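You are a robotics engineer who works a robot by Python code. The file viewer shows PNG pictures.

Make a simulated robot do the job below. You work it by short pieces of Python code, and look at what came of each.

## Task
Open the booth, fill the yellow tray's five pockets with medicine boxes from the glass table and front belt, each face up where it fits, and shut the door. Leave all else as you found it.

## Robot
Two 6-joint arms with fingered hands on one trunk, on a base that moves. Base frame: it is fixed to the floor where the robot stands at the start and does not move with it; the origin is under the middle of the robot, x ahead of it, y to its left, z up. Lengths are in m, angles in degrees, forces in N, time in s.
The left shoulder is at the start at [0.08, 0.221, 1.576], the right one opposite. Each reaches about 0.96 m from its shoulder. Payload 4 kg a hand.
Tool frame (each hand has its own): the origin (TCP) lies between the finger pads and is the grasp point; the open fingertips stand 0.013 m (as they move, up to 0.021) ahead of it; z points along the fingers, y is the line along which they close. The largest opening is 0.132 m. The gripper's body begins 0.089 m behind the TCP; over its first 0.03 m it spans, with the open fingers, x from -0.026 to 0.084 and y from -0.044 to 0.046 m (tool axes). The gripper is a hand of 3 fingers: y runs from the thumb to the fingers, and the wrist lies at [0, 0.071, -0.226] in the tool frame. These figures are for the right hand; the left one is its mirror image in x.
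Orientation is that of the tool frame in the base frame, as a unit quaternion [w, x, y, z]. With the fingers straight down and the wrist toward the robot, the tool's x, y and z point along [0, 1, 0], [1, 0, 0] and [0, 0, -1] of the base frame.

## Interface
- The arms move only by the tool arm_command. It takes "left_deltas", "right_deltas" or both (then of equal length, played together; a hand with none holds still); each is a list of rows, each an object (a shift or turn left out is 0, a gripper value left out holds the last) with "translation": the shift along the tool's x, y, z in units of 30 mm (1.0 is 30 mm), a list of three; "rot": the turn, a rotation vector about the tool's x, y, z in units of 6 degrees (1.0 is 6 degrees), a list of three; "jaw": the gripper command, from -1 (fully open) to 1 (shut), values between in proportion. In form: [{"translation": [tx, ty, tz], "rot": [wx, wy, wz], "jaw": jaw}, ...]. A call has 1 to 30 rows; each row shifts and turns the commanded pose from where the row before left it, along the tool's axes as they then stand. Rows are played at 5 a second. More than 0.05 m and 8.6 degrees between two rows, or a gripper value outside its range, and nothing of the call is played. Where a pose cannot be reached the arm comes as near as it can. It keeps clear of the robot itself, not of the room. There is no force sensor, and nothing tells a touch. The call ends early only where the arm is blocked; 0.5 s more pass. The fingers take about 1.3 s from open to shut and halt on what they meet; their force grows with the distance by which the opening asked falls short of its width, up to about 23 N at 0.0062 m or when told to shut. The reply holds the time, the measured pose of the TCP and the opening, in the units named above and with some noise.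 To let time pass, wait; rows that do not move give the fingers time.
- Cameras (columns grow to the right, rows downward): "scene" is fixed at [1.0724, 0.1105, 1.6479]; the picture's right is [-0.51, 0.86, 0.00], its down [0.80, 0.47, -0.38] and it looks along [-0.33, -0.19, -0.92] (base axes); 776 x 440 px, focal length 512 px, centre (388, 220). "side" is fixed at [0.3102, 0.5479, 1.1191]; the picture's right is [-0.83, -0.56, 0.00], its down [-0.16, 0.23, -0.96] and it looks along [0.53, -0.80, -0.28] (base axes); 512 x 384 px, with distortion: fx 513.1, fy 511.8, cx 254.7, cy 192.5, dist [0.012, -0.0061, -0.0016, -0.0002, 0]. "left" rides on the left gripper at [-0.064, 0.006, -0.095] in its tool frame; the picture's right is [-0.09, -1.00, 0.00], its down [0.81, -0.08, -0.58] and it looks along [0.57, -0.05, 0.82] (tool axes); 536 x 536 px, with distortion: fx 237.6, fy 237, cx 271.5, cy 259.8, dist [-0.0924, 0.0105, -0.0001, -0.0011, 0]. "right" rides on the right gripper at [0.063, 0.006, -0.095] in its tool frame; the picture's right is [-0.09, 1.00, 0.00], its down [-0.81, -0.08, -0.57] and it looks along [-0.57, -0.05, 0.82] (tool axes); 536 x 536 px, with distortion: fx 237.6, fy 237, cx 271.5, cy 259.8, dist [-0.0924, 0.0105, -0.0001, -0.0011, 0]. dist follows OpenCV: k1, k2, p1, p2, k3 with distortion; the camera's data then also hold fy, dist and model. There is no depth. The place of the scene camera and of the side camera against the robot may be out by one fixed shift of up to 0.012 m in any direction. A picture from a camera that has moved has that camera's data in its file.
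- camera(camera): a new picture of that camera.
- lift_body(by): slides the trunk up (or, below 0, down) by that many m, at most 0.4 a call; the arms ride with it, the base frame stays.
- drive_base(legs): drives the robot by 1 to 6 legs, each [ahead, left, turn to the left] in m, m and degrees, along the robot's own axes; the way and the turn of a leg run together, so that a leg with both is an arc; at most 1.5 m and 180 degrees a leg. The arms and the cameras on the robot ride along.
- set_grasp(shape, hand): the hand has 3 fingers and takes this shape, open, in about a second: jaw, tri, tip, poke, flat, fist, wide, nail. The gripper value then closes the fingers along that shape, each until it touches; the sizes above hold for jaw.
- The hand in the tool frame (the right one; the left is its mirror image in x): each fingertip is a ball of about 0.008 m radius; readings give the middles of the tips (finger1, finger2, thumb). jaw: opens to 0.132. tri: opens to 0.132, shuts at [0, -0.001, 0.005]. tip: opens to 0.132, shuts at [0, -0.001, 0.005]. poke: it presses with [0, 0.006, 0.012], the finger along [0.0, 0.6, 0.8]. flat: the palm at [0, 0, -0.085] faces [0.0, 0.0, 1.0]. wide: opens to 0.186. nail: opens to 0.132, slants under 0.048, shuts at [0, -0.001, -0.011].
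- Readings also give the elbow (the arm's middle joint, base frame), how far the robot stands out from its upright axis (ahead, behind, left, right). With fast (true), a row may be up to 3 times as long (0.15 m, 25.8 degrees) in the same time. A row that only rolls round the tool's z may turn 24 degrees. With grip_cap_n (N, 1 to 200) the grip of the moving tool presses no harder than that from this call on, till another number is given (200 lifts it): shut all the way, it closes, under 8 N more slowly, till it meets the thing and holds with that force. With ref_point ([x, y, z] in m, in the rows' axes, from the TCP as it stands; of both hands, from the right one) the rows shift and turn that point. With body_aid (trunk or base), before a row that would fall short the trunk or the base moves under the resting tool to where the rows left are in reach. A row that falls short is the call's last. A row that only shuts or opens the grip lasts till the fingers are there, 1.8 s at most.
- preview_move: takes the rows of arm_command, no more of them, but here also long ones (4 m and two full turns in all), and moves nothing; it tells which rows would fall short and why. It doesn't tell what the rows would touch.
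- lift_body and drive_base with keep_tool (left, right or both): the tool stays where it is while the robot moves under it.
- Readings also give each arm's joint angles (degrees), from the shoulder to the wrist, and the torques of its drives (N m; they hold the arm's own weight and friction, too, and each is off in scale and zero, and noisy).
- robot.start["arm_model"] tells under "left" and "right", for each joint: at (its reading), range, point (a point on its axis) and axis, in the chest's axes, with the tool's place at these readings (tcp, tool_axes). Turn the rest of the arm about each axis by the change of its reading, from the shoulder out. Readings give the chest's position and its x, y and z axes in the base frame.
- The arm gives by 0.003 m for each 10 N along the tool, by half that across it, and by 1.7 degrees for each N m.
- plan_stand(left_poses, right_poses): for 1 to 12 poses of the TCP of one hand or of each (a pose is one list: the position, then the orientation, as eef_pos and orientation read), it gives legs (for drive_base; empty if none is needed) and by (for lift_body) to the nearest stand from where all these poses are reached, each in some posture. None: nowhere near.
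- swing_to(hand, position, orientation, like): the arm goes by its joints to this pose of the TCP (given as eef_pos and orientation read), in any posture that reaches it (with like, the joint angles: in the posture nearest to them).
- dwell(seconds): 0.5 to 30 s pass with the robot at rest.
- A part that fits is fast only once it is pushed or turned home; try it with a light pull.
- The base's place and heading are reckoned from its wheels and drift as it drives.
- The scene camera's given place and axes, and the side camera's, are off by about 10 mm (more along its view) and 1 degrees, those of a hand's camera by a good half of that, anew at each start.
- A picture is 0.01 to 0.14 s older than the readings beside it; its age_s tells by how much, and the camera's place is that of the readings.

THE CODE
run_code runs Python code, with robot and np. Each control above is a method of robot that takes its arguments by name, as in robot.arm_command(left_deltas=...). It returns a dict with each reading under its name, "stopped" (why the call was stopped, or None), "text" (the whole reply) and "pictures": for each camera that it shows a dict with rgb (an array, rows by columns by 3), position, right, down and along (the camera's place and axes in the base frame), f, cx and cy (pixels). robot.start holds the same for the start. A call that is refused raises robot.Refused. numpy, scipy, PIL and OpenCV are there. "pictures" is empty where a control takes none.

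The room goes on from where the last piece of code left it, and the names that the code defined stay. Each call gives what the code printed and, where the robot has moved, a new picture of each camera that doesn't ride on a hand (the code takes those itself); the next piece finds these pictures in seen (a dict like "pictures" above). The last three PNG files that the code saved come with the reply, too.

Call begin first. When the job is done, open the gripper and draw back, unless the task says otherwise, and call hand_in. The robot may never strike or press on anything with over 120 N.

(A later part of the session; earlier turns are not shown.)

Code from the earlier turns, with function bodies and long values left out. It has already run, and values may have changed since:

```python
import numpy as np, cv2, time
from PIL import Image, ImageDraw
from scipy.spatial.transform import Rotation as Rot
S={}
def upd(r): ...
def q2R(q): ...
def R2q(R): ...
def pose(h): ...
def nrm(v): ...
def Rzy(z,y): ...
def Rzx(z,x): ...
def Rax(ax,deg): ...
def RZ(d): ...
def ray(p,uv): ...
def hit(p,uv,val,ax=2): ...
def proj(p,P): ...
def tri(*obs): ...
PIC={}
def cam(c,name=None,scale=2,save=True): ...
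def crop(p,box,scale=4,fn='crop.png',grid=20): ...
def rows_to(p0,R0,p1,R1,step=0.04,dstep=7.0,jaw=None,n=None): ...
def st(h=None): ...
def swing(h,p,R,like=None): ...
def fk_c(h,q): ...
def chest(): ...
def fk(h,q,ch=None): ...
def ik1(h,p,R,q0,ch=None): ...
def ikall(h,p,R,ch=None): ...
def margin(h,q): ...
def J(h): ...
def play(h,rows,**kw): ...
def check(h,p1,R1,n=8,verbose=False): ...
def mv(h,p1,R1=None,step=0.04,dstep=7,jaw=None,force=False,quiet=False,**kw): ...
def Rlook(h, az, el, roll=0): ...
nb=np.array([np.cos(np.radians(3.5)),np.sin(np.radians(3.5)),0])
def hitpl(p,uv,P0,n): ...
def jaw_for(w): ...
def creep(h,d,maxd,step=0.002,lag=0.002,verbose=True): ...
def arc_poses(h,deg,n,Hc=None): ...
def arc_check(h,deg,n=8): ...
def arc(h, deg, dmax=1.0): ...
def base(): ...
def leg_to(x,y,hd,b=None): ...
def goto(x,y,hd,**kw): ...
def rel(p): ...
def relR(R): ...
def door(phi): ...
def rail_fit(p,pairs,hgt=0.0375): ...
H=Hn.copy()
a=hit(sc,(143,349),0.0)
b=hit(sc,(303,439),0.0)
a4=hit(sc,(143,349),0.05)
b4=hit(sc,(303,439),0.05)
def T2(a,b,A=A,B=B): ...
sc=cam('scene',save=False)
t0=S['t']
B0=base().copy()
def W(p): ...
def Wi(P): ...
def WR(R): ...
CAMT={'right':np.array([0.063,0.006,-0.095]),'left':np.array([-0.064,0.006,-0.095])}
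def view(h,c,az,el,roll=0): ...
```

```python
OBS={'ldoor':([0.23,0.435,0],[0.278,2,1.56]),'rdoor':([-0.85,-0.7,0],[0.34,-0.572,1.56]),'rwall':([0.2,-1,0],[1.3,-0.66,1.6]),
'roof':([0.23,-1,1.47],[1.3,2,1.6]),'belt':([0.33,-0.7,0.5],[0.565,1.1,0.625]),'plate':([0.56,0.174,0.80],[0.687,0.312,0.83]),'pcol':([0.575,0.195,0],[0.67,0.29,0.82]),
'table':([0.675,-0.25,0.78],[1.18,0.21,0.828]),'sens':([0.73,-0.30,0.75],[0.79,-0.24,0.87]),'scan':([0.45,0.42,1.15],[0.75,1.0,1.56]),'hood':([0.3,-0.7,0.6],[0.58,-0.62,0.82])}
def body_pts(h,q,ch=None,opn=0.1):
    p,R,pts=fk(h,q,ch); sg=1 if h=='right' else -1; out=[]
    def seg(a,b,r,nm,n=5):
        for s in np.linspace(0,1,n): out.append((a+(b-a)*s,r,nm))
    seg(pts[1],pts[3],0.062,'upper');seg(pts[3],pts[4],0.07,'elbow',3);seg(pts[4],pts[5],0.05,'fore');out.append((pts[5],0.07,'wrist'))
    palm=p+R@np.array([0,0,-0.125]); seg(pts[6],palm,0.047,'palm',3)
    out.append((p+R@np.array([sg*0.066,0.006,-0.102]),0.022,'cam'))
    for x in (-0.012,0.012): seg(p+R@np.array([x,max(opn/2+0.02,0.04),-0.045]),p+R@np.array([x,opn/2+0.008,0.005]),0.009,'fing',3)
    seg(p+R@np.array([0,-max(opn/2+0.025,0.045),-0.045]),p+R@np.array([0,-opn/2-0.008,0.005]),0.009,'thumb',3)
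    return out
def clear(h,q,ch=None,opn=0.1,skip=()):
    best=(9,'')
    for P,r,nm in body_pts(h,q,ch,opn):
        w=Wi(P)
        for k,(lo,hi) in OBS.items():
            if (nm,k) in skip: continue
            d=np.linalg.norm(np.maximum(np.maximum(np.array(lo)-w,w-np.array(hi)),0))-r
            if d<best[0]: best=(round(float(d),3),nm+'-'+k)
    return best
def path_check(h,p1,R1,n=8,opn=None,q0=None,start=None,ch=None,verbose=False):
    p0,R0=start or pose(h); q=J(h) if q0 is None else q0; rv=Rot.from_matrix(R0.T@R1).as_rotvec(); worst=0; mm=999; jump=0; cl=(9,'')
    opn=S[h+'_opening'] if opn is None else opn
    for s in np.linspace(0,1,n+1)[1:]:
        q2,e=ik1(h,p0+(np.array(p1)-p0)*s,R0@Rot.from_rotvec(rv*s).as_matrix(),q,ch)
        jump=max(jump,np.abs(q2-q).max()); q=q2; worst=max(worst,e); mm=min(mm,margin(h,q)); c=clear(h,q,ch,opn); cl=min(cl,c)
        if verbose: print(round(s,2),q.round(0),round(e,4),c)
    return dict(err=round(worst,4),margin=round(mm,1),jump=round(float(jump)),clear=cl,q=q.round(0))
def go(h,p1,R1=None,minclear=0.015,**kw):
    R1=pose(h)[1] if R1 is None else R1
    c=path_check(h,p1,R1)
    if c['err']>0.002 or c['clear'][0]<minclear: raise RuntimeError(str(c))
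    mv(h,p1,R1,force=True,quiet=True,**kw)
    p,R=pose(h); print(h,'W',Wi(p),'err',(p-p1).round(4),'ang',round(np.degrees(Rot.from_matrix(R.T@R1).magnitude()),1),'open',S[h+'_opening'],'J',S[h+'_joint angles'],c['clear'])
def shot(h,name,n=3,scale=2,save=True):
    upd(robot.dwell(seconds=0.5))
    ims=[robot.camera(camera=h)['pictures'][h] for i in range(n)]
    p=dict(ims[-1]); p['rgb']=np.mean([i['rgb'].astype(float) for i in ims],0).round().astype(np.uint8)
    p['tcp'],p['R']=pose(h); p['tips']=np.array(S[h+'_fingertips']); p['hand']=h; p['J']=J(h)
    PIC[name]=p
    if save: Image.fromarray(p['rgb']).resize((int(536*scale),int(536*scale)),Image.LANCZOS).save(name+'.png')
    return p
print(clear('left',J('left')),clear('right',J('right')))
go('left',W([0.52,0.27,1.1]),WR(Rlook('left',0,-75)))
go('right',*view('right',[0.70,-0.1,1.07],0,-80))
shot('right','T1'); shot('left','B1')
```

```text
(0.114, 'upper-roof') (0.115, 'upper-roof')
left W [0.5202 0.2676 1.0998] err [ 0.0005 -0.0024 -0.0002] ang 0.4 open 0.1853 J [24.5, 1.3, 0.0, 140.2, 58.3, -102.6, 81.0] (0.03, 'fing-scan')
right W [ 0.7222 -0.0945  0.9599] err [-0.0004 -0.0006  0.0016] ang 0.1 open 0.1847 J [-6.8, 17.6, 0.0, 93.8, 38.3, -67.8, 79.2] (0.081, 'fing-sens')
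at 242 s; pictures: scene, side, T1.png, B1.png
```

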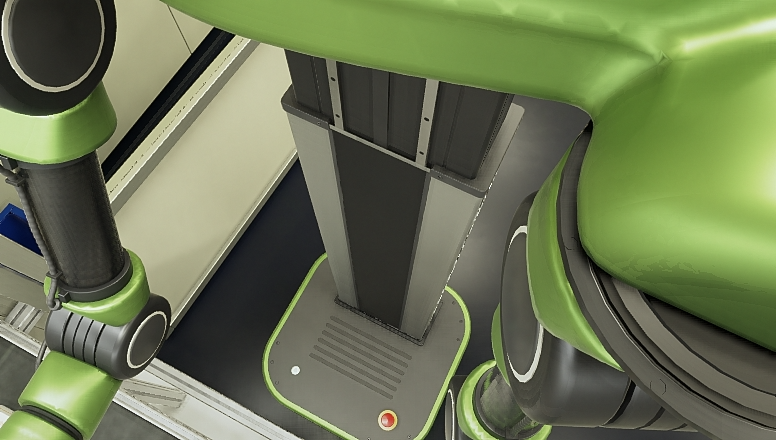

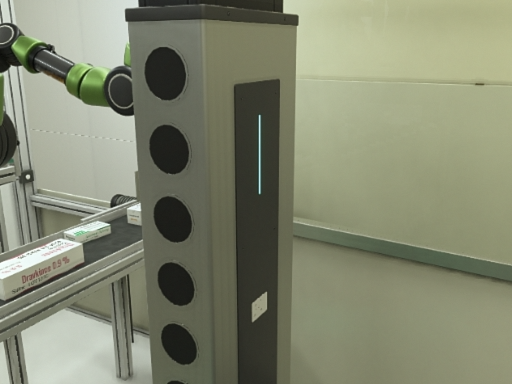

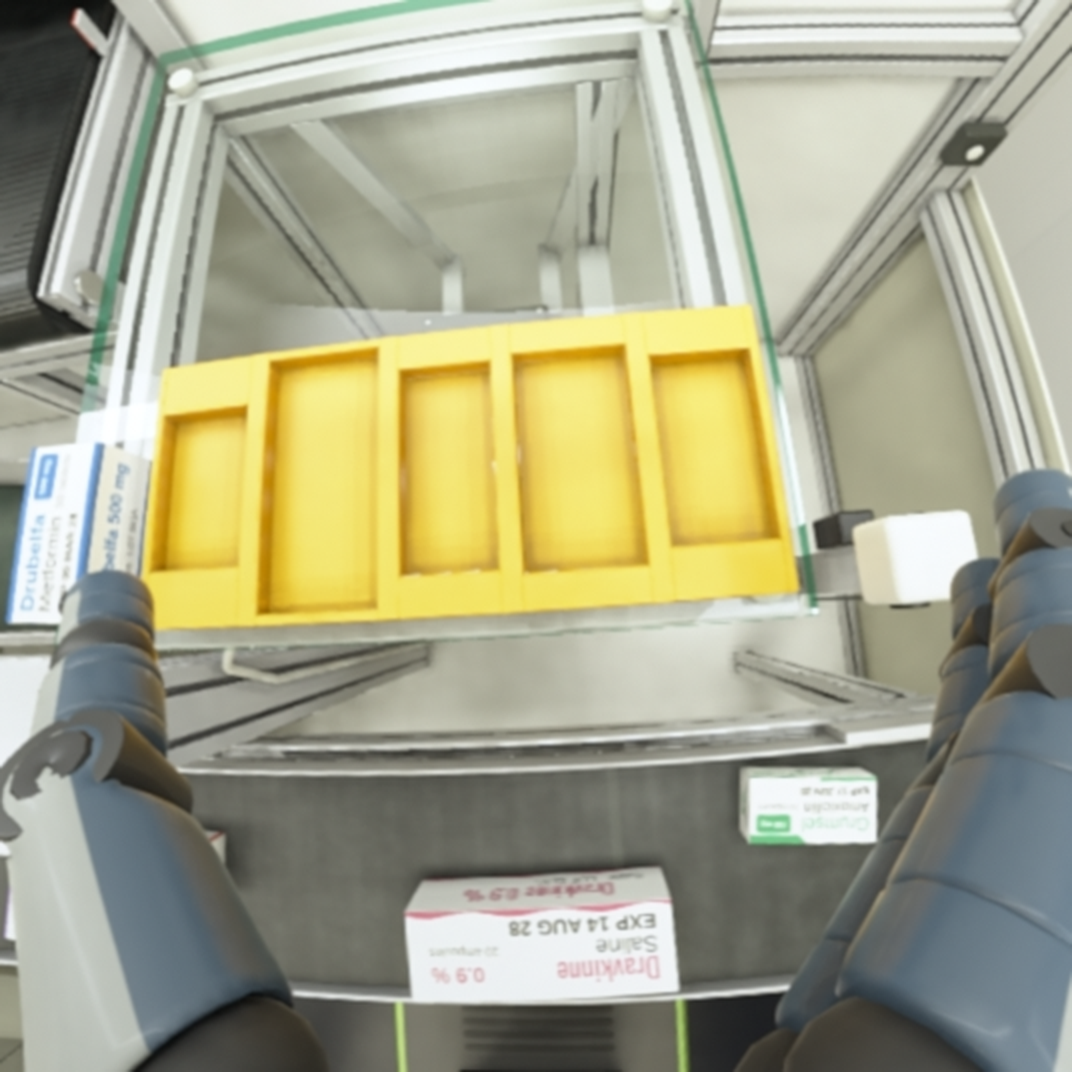

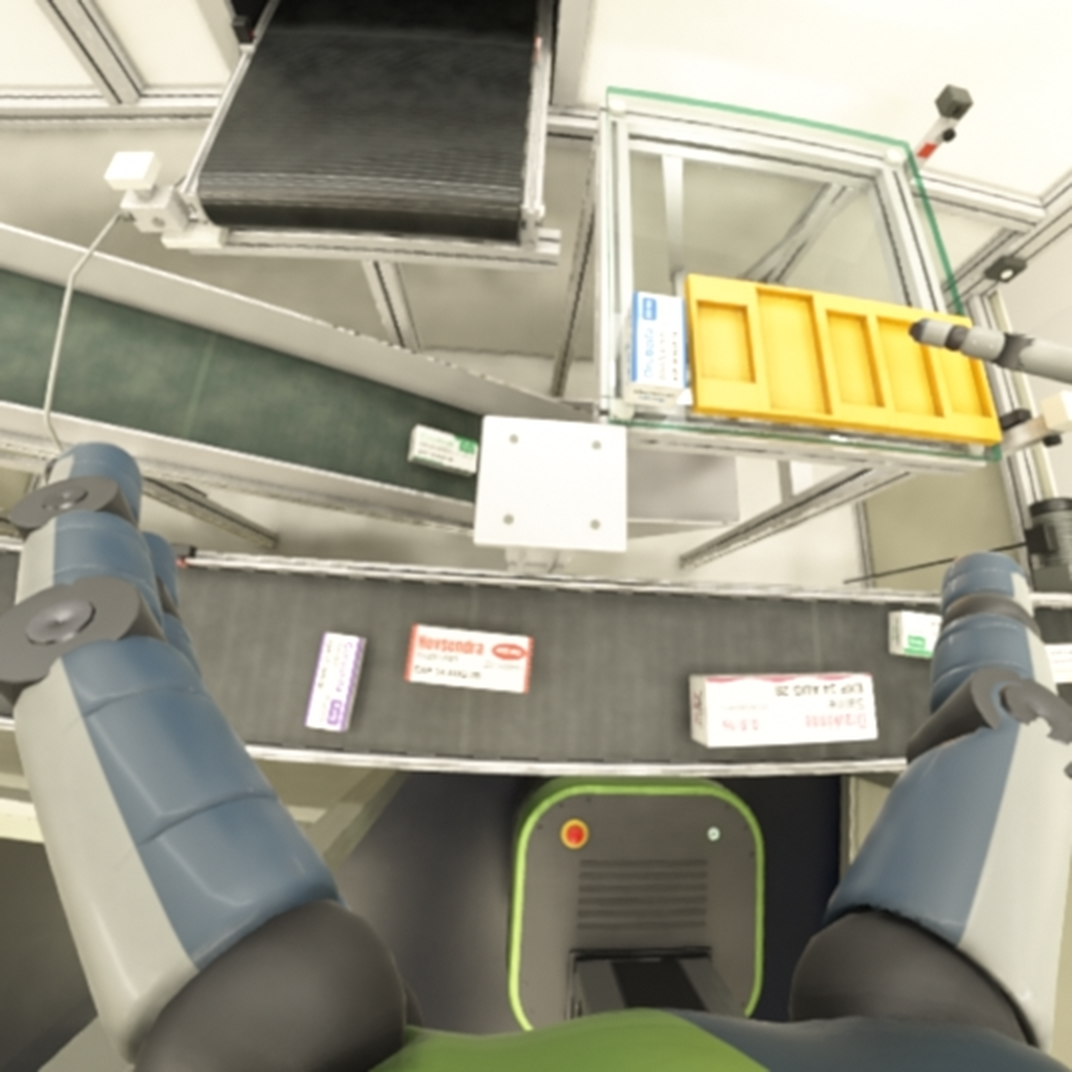

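```python
go('right',*view('right',[0.72,0.07,1.07],0,-80)); shot('right','T2')
go('right',*view('right',[0.66,-0.15,1.04],30,-62)); shot('right','T3')
Rpl=WR(Rzy([0,0,-1],[-1,0,0]))
for z in (0.98,):
    print(path_check('right',W([0.76,-0.12,z]),Rpl))
```

```text
right W [0.7419 0.0755 0.9582] err [-0.0006 -0.0005 -0.0001] ang 0.2 open 0.1847 J [-24.4, 27.5, 0.0, 78.7, 26.4, -54.6, 92.4] (0.094, 'fing-sens')
right W [ 0.7062 -0.1168  0.9421] err [0.0007 0.     0.0014] ang 0.3 open 0.1847 J [7.0, 16.6, 0.0, 82.5, 68.6, -84.3, 29.8] (0.059, 'fing-sens')
{'err': 0.0742, 'margin': 0.0, 'jump': 24, 'clear': (0.045, 'fing-sens'), 'q': array([ -5.,  43.,   0.,  66.,   6., -68., 172.])}
at 247 s; pictures: scene, side, T2.png, T3.png
```

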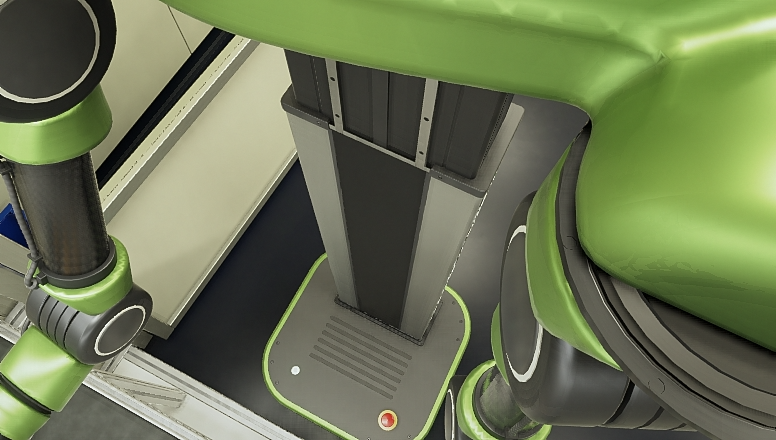

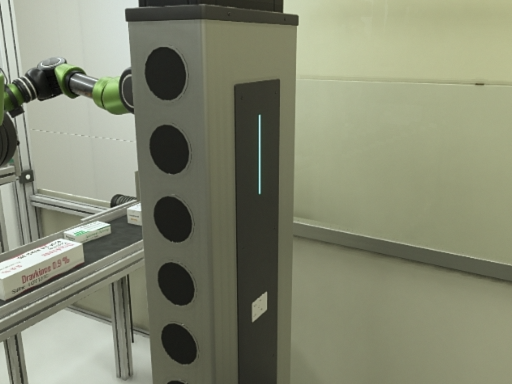

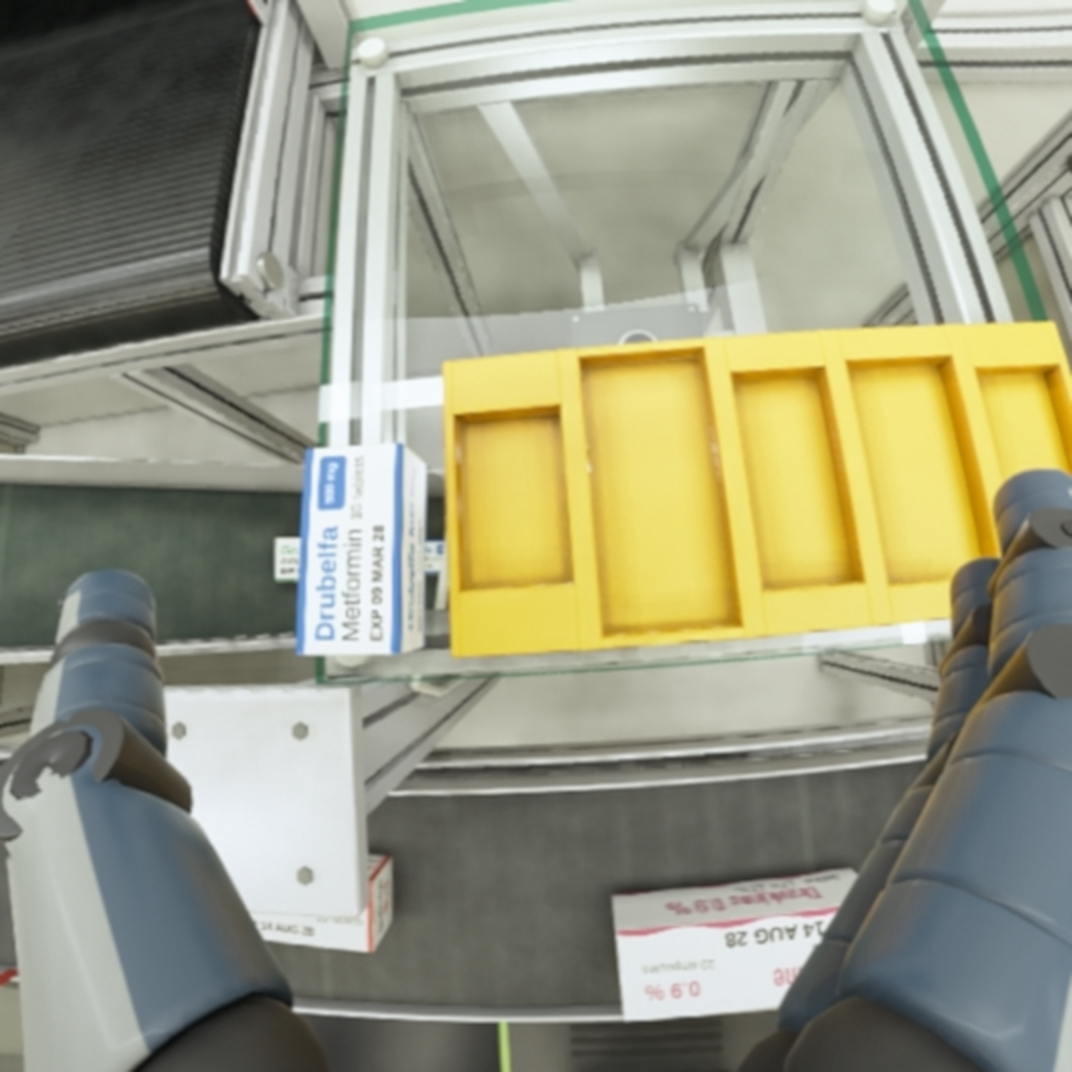

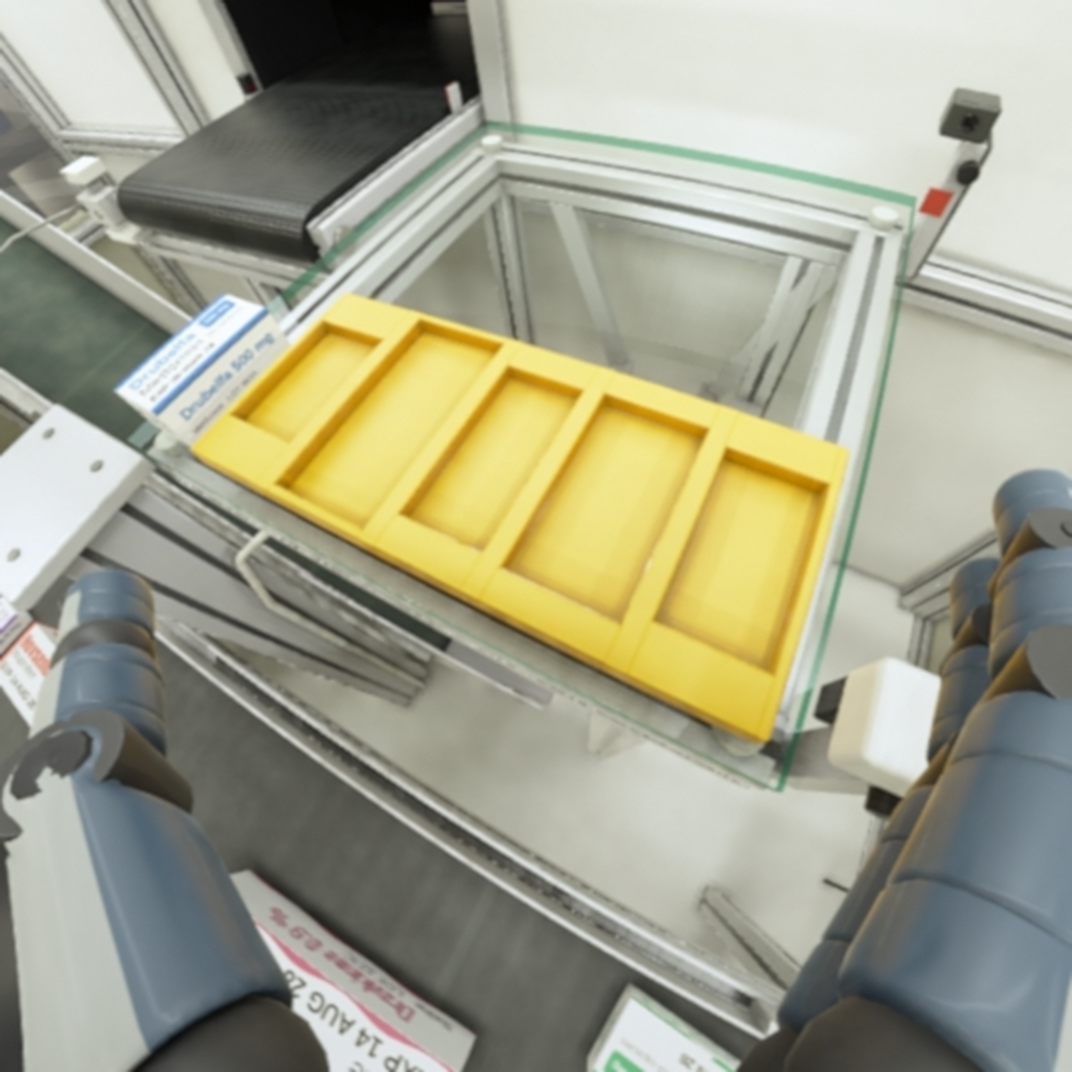

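```python
go('right',*view('right',[0.60,-0.22,1.1],0,-75))
for c,az,el in [([0.47,-0.33,0.9],0,-85),([0.42,-0.33,0.88],-30,-65),([0.45,-0.38,0.88],25,-70)]:
    P,R=view('right',c,az,el); print(Wi(P),path_check('right',P,R))
```

```text
right W [ 0.6334 -0.2146  0.9917] err [ 0.0012 -0.0005  0.001 ] ang 0.2 open 0.1847 J [9.9, 4.1, 0.0, 114.8, 48.5, -80.3, 69.5] (0.058, 'fing-sens')
[ 0.4828 -0.324   0.7867] {'err': 0.0, 'margin': 28.2, 'jump': 4, 'clear': (0.107, 'wrist-rdoor'), 'q': array([ 34., -10.,   0., 100.,  54., -87.,  39.])}
[ 0.467  -0.3502  0.7779] {'err': 0.0, 'margin': 32.0, 'jump': 10, 'clear': (0.1, 'thumb-table'), 'q': array([ 27., -23.,   0.,  98.,  73., -39.,  23.])}
[ 0.4852 -0.3569  0.7739] {'err': 0.0, 'margin': 6.6, 'jump': 9, 'clear': (0.003, 'wrist-rdoor'), 'q': array([  46.,    3.,    0.,   76.,   58., -108.,    2.])}
at 248 s; pictures: scene, side
```

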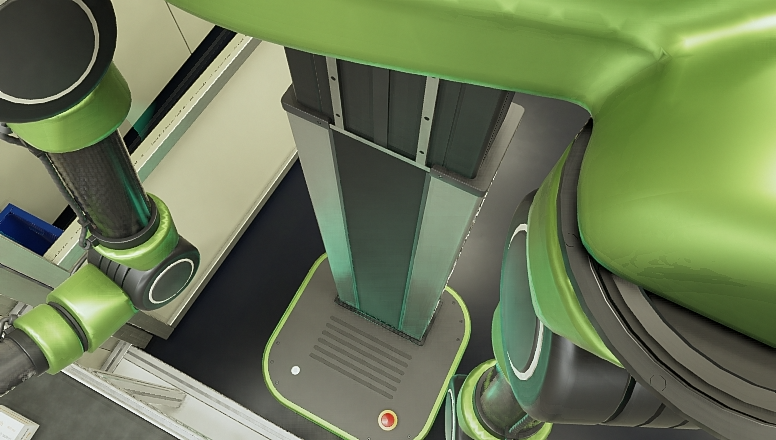

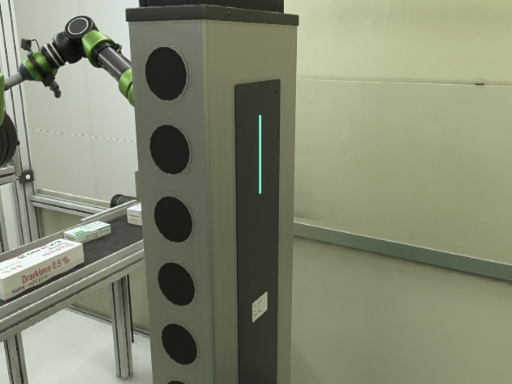

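```python
go('right',*view('right',[0.50,-0.36,0.88],0,-85)); shot('right','G1')
go('right',*view('right',[0.42,-0.26,0.86],-30,-62)); shot('right','G2')
go('right',*view('right',[0.42,-0.42,0.85],-15,-62)); shot('right','G3')
```

```text
right W [ 0.5123 -0.356   0.7679] err [-0.0002 -0.002   0.0012] ang 0.3 open 0.1847 J [35.7, -4.1, 0.0, 90.9, 54.1, -86.7, 35.8] (0.08, 'wrist-rdoor')
right W [ 0.4704 -0.2832  0.7598] err [-0.0011 -0.0005 -0.0009] ang 0.2 open 0.1847 J [7.4, -25.3, 0.0, 94.3, 88.3, -19.7, 12.4] (0.098, 'wrist-rdoor')
right W [ 0.4708 -0.3012  0.7594] err [-0.0204  0.1259  0.0087] ang 12.7 open 0.1847 J [16.0, -24.5, 0.0, 93.6, 85.5, -29.7, 11.2] (0.057, 'wrist-rdoor')
at 254 s; pictures: scene, side, G1.png, G2.png, G3.png
```

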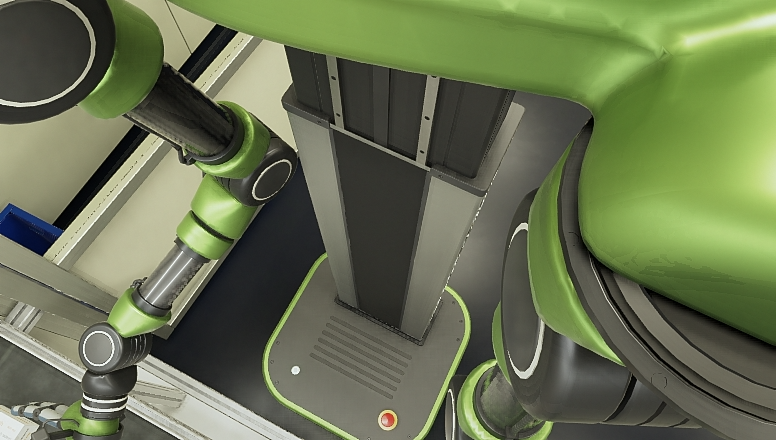

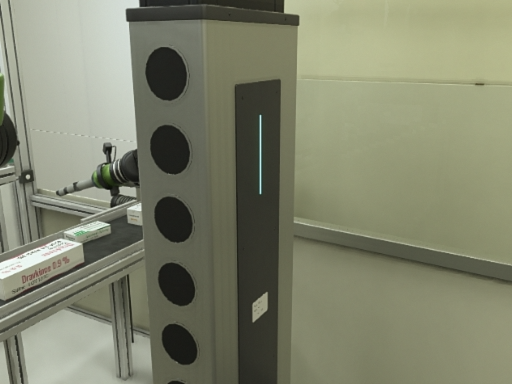

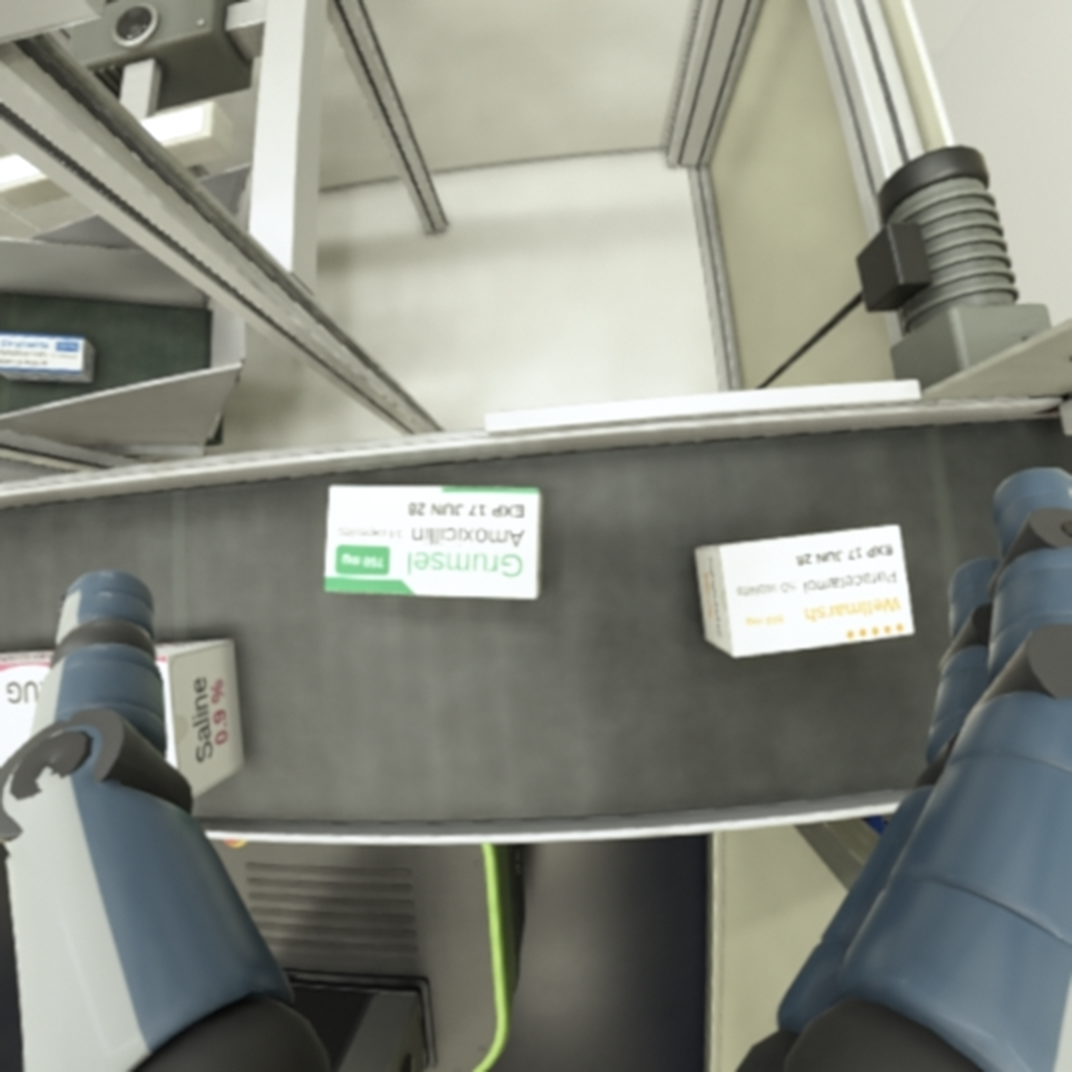

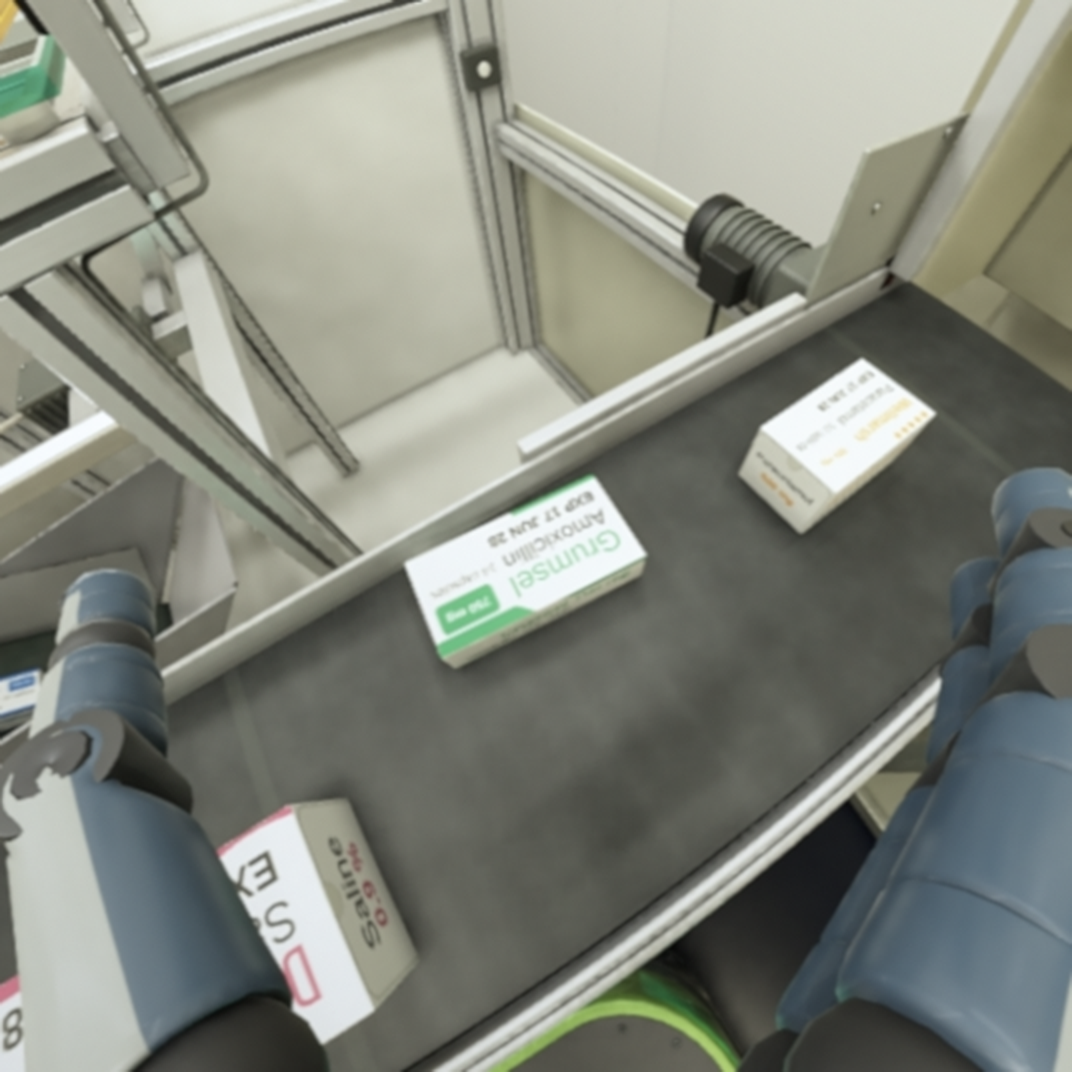

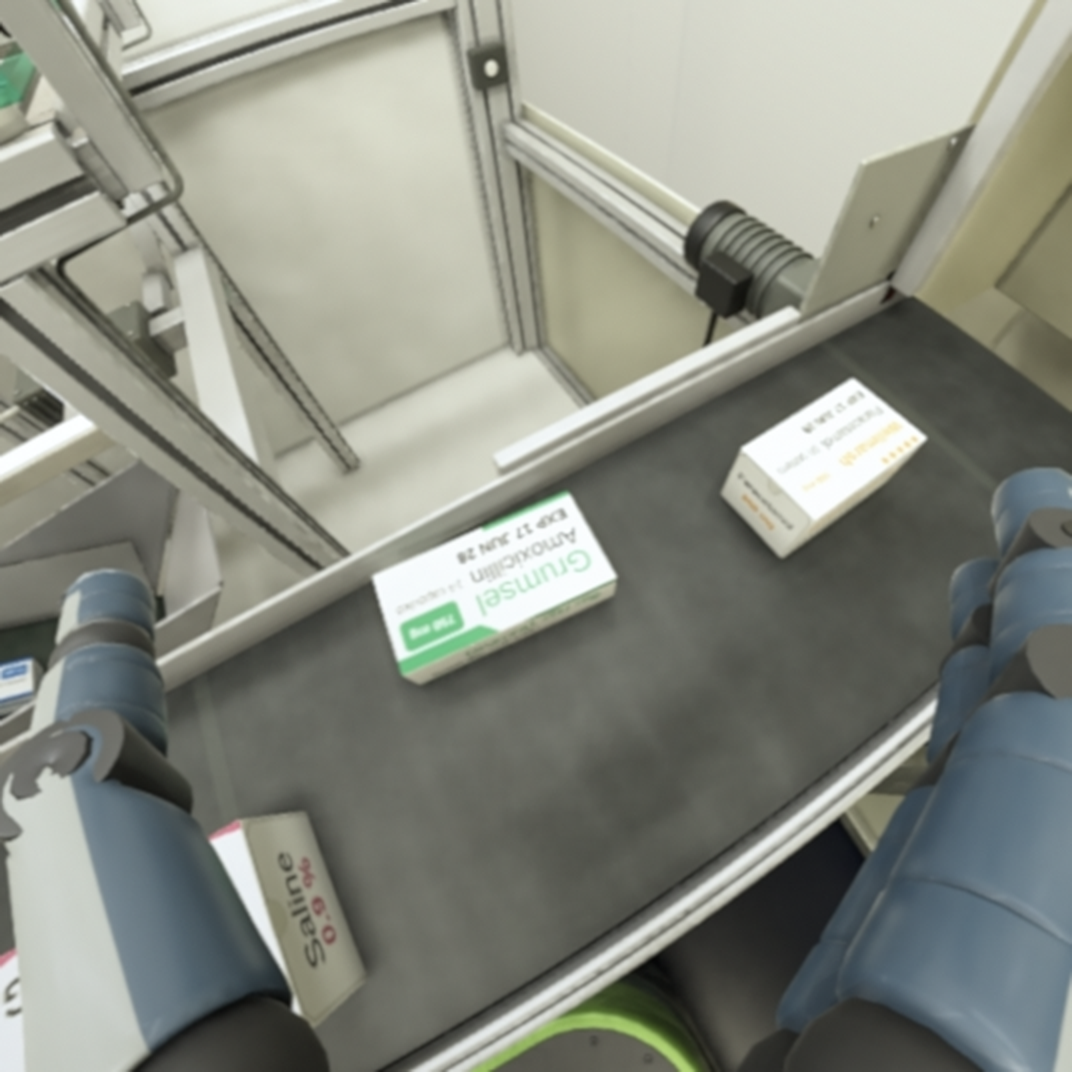

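```python
P,R=view('right',[0.42,-0.42,0.85],-15,-62)
p0,R0=pose('right')
r=robot.preview_move(right_deltas=rows_to(p0,R0,P,R)); print(r['text']); print({k:v for k,v in r.items() if k!='text'})
r=robot.preview_move(right_deltas=[{'translation':[0,0,0]}]); print(r['text'])
print(p0+np.array(S['right_fingertips'])@R0.T)
```

```text
right hand would fall short: row 1, 2, 3, 4 (row 1: the arm would meet the robot's body; short by 0.032 m and 3.0 degrees; another posture of the arm reaches the last pose; with body_aid the robot looks for a place from which the rows are in reach)
right fingertips at the last pose, as now bent (base frame): [[1.423, -0.455, 0.767], [1.412, -0.453, 0.746], [1.445, -0.252, 0.756]]
{'stopped': None, 'right hand would fall short': "row 1, 2, 3, 4 (row 1: the arm would meet the robot's body; short by 0.032 m and 3.0 degrees; another posture of the arm reaches the last pose; with body_aid the robot looks for a place from which the rows are in reach)", 'right fingertips at the last pose, as now bent (base frame)': [[1.423, -0.455, 0.767], [1.412, -0.453, 0.746], [1.445, -0.252, 0.756]], 'pictures': {}}
every row is in reach
right fingertips at the last pose, as now bent (base frame): [[1.381, -0.322, 0.775], [1.371, -0.318, 0.754], [1.448, -0.129, 0.765]]
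[[ 1.3808 -0.3224  0.7757]
 [ 1.3707 -0.3172  0.7542]
 [ 1.4472 -0.1287  0.7657]]
at 254 s; pictures: scene, side
```

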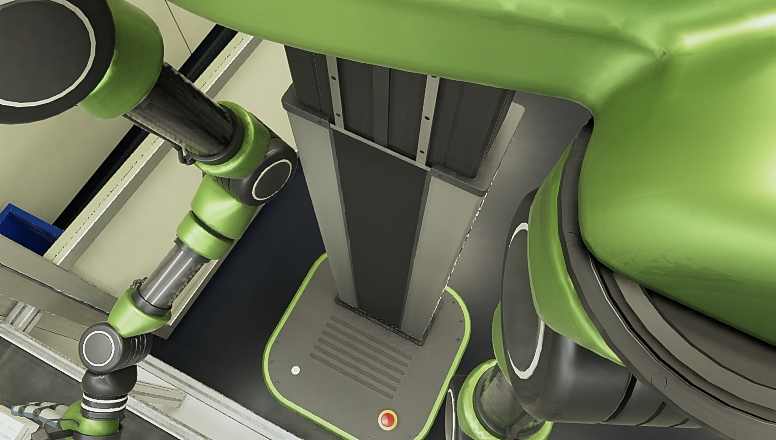

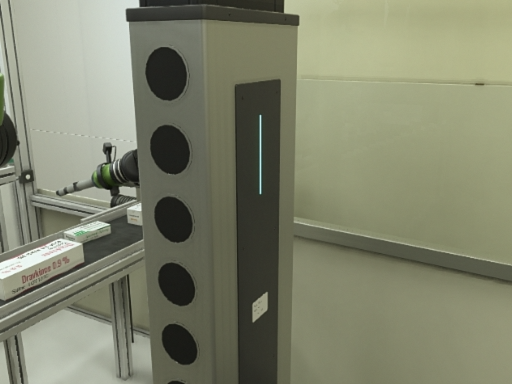

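```python
def go(h,p1,R1=None,minclear=0.015,step=0.04,dstep=7,jaw=None,**kw):
    p0,R0=pose(h); R1=R0 if R1 is None else R1; p1=np.array(p1,float)
    c=path_check(h,p1,R1)
    if c['err']>0.002 or c['clear'][0]<minclear: raise RuntimeError(str(c))
    rows=rows_to(p0,R0,p1,R1,step,dstep,jaw)
    pv=robot.preview_move(**{h+'_deltas':rows if len(rows)<=30 else rows_to(p0,R0,p1,R1,n=30)})['text']
    if 'short' in pv: raise RuntimeError(pv)
    r=play(h,rows,**kw)
    p,R=pose(h); print(h,'W',Wi(p),'err',(p-p1).round(4),'ang',round(np.degrees(Rot.from_matrix(R.T@R1).magnitude()),1),'open',S[h+'_opening'],'J',S[h+'_joint angles'],c['clear'])
    if np.linalg.norm(p-p1)>0.012 or r['stopped']: raise RuntimeError('fell short: '+r['text'])
go('right',*view('right',[0.50,-0.33,1.1],0,-75))
for c,az,el in [([0.46,0.33,0.9],0,-85),([0.44,0.28,0.9],30,-68),([0.45,0.2,0.9],35,-65)]:
    P,R=view('left',c,az,el); print(Wi(P),path_check('left',P,R))
```

```text
Traceback (most recent call last):
  File "code53", line 12, in <module>
    go('right',*view('right',[0.50,-0.33,1.1],0,-75))
    ~~^^^^^^^^^^^^^^^^^^^^^^^^^^^^^^^^^^^^^^^^^^^^^^^
  File "code53", line 8, in go
    if 'short' in pv: raise RuntimeError(pv)
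                      ^^^^^^^^^^^^^^^^^^^^^^
RuntimeError: right hand would fall short: row 1, 2, 3, 4, 5, 6, 7 (row 1: the arm would meet the robot's body; short by 0.033 m and 4.0 degrees; another posture of the arm reaches the last pose; with body_aid the robot looks for a place from which the rows are in reach)
right fingertips at the last pose, as now bent (base frame): [[1.496, -0.345, 1.008], [1.481, -0.347, 0.989], [1.464, -0.143, 0.999]]
at 254 s; pictures: scene, side
```

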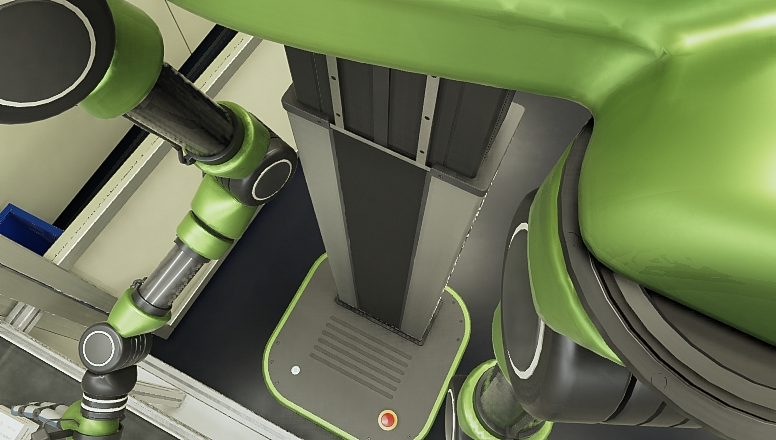

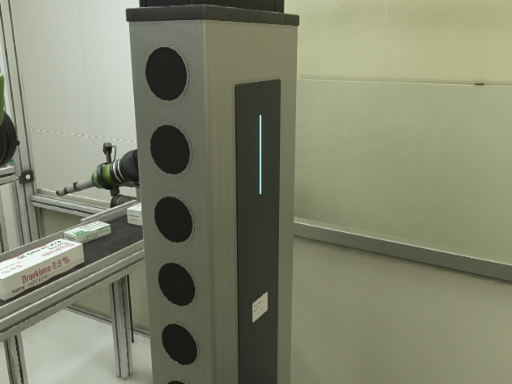

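```python
go('right',*view('right',[0.50,-0.33,0.9],-15,-85))
go('right',*view('right',[0.52,-0.33,1.1],0,-80))
for c,az,el in [([0.46,0.33,0.9],0,-85),([0.44,0.28,0.9],30,-68),([0.45,0.2,0.9],35,-65)]:
    P,R=view('left',c,az,el); print(Wi(P),path_check('left',P,R))
```

```text
Traceback (most recent call last):
  File "code54", line 2, in <module>
    go('right',*view('right',[0.50,-0.33,0.9],-15,-85))
    ~~^^^^^^^^^^^^^^^^^^^^^^^^^^^^^^^^^^^^^^^^^^^^^^^^^
  File "code53", line 8, in go
    if 'short' in pv: raise RuntimeError(pv)
                      ^^^^^^^^^^^^^^^^^^^^^^
RuntimeError: right hand would fall short: row 1, 2, 3, 4 (row 1: the arm would meet the robot's body; short by 0.014 m and 6.0 degrees; another posture of the arm reaches the last pose; with body_aid the robot looks for a place from which the rows are in reach)
right fingertips at the last pose, as now bent (base frame): [[1.455, -0.351, 0.804], [1.437, -0.348, 0.788], [1.474, -0.147, 0.797]]
at 254 s; pictures: scene, side
```

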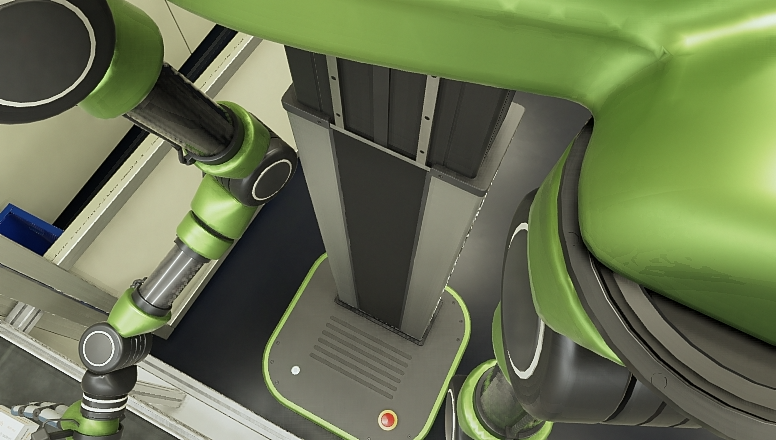

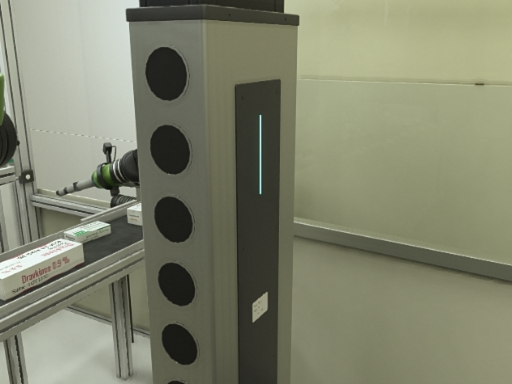

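```python
go('right',W([0.52,-0.26,0.79]))
go('right',*view('right',[0.52,-0.28,0.92],-10,-82))
go('right',*view('right',[0.52,-0.33,1.1],0,-80))
for c,az,el in [([0.46,0.33,0.9],0,-85),([0.44,0.28,0.9],30,-68),([0.45,0.2,0.9],35,-65)]:
    P,R=view('left',c,az,el); print(Wi(P),path_check('left',P,R))
```

```text
right W [ 0.5204 -0.2604  0.7901] err [ 0.0005 -0.0003  0.0001] ang 0.2 open 0.1847 J [2.2, -20.5, 0.0, 96.7, 66.7, -18.2, 36.1] (0.096, 'thumb-table')
right W [ 0.5388 -0.2774  0.8075] err [-0.0007 -0.0002 -0.0001] ang 0.2 open 0.1847 J [18.9, -10.9, 0.0, 102.7, 51.4, -66.6, 54.0] (0.096, 'thumb-table')
right W [ 0.5428 -0.3239  0.9858] err [ 0.0001  0.0002 -0.0025] ang 0.2 open 0.1847 J [29.9, -0.5, 0.0, 122.0, 56.8, -98.8, 64.2] (0.108, 'thumb-table')
[0.472  0.324  0.7861] {'err': 0.0, 'margin': 10.3, 'jump': 7, 'clear': (-0.007, 'wrist-ldoor'), 'q': array([ 35., -12.,   0., 101.,  54., -88.,  38.])}
[0.4818 0.2972 0.7946] {'err': 0.0, 'margin': 8.6, 'jump': 10, 'clear': (0.016, 'thumb-plate'), 'q': array([ 12., -25.,   0., 104.,  58., -29.,  46.])}
[0.4946 0.2239 0.7971] {'err': 0.0, 'margin': 8.0, 'jump': 39, 'clear': (0.021, 'thumb-plate'), 'q': array([-14., -23.,   0., 101., -22., -12., 133.])}
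at 259 s; pictures: scene, side
```

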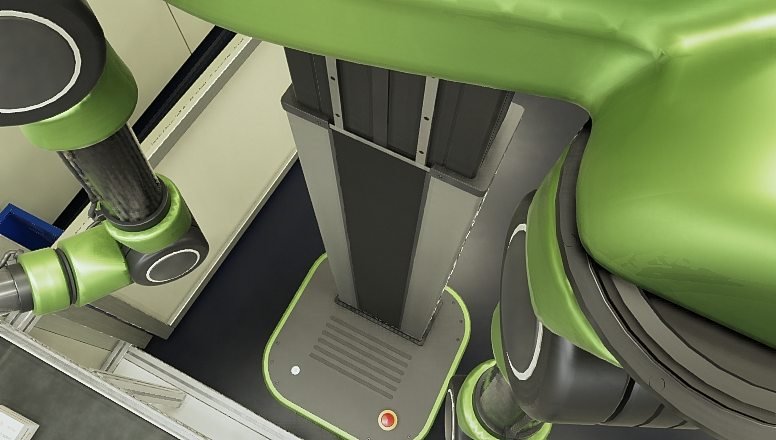

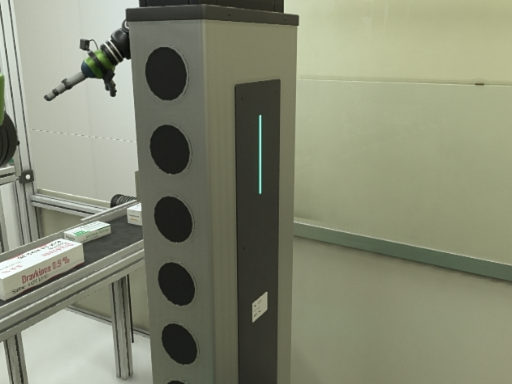

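```python
for c,az,el in [([0.47,0.33,0.9],30,-90),([0.48,0.36,0.92],35,-95),([0.5,0.27,0.97],35,-80),([0.5,0.24,0.98],35,-75),([0.48,0.38,0.9],45,-100)]:
    P,R=view('left',c,az,el); print(Wi(P),path_check('left',P,R))
```

```text
[0.4748 0.3258 0.7855] {'err': 0.0, 'margin': 9.2, 'jump': 6, 'clear': (0.023, 'thumb-plate'), 'q': array([ 22., -17.,   0., 108.,  42., -59.,  72.])}
[0.4769 0.3505 0.8057] {'err': 0.0, 'margin': 9.2, 'jump': 5, 'clear': (0.014, 'thumb-plate'), 'q': array([ 25., -14.,   0., 110.,  38., -65.,  82.])}
[0.5214 0.2777 0.8576] {'err': 0.0, 'margin': 8.5, 'jump': 8, 'clear': (0.015, 'thumb-plate'), 'q': array([  5., -17.,   0., 115.,  23., -45.,  95.])}
[0.5294 0.2532 0.8699] {'err': 0.0, 'margin': 8.2, 'jump': 9, 'clear': (0.028, 'thumb-plate'), 'q': array([ -2., -18.,   0., 115.,  15., -38., 102.])}
[0.4716 0.3631 0.7869] {'err': 0.0, 'margin': 9.1, 'jump': 6, 'clear': (0.007, 'thumb-plate'), 'q': array([ 25., -13.,   0., 107.,  34., -62.,  94.])}
at 259 s; pictures: none, as the robot has not moved
```

```python
upd(robot.set_grasp(shape='jaw',hand='left')); upd(robot.dwell(seconds=0.5))
go('left',*view('left',[0.52,0.24,0.99],35,-78)); shot('left','P1')
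go('left',*view('left',[0.48,0.30,0.96],30,-88))
go('left',*view('left',[0.47,0.34,0.88],30,-92)); shot('left','P2')
```

```text
left W [0.5446 0.2521 0.8793] err [-0.0003  0.0022  0.0009] ang 0.5 open 0.1318 J [-1.3, -14.6, 0.0, 115.8, 14.9, -44.1, 103.3] (0.036, 'thumb-plate')
left W [0.489  0.2987 0.8441] err [ 0.0006  0.001  -0.0015] ang 0.3 open 0.1318 J [16.0, -18.4, 0.0, 117.6, 36.3, -60.1, 82.9] (0.017, 'thumb-plate')
left W [0.4706 0.3334 0.7679] err [-0.0006 -0.0005  0.0024] ang 0.3 open 0.1318 J [24.4, -16.8, 0.0, 104.9, 43.6, -59.8, 70.4] (0.025, 'thumb-plate')
at 266 s; pictures: scene, side, P1.png, P2.png
```

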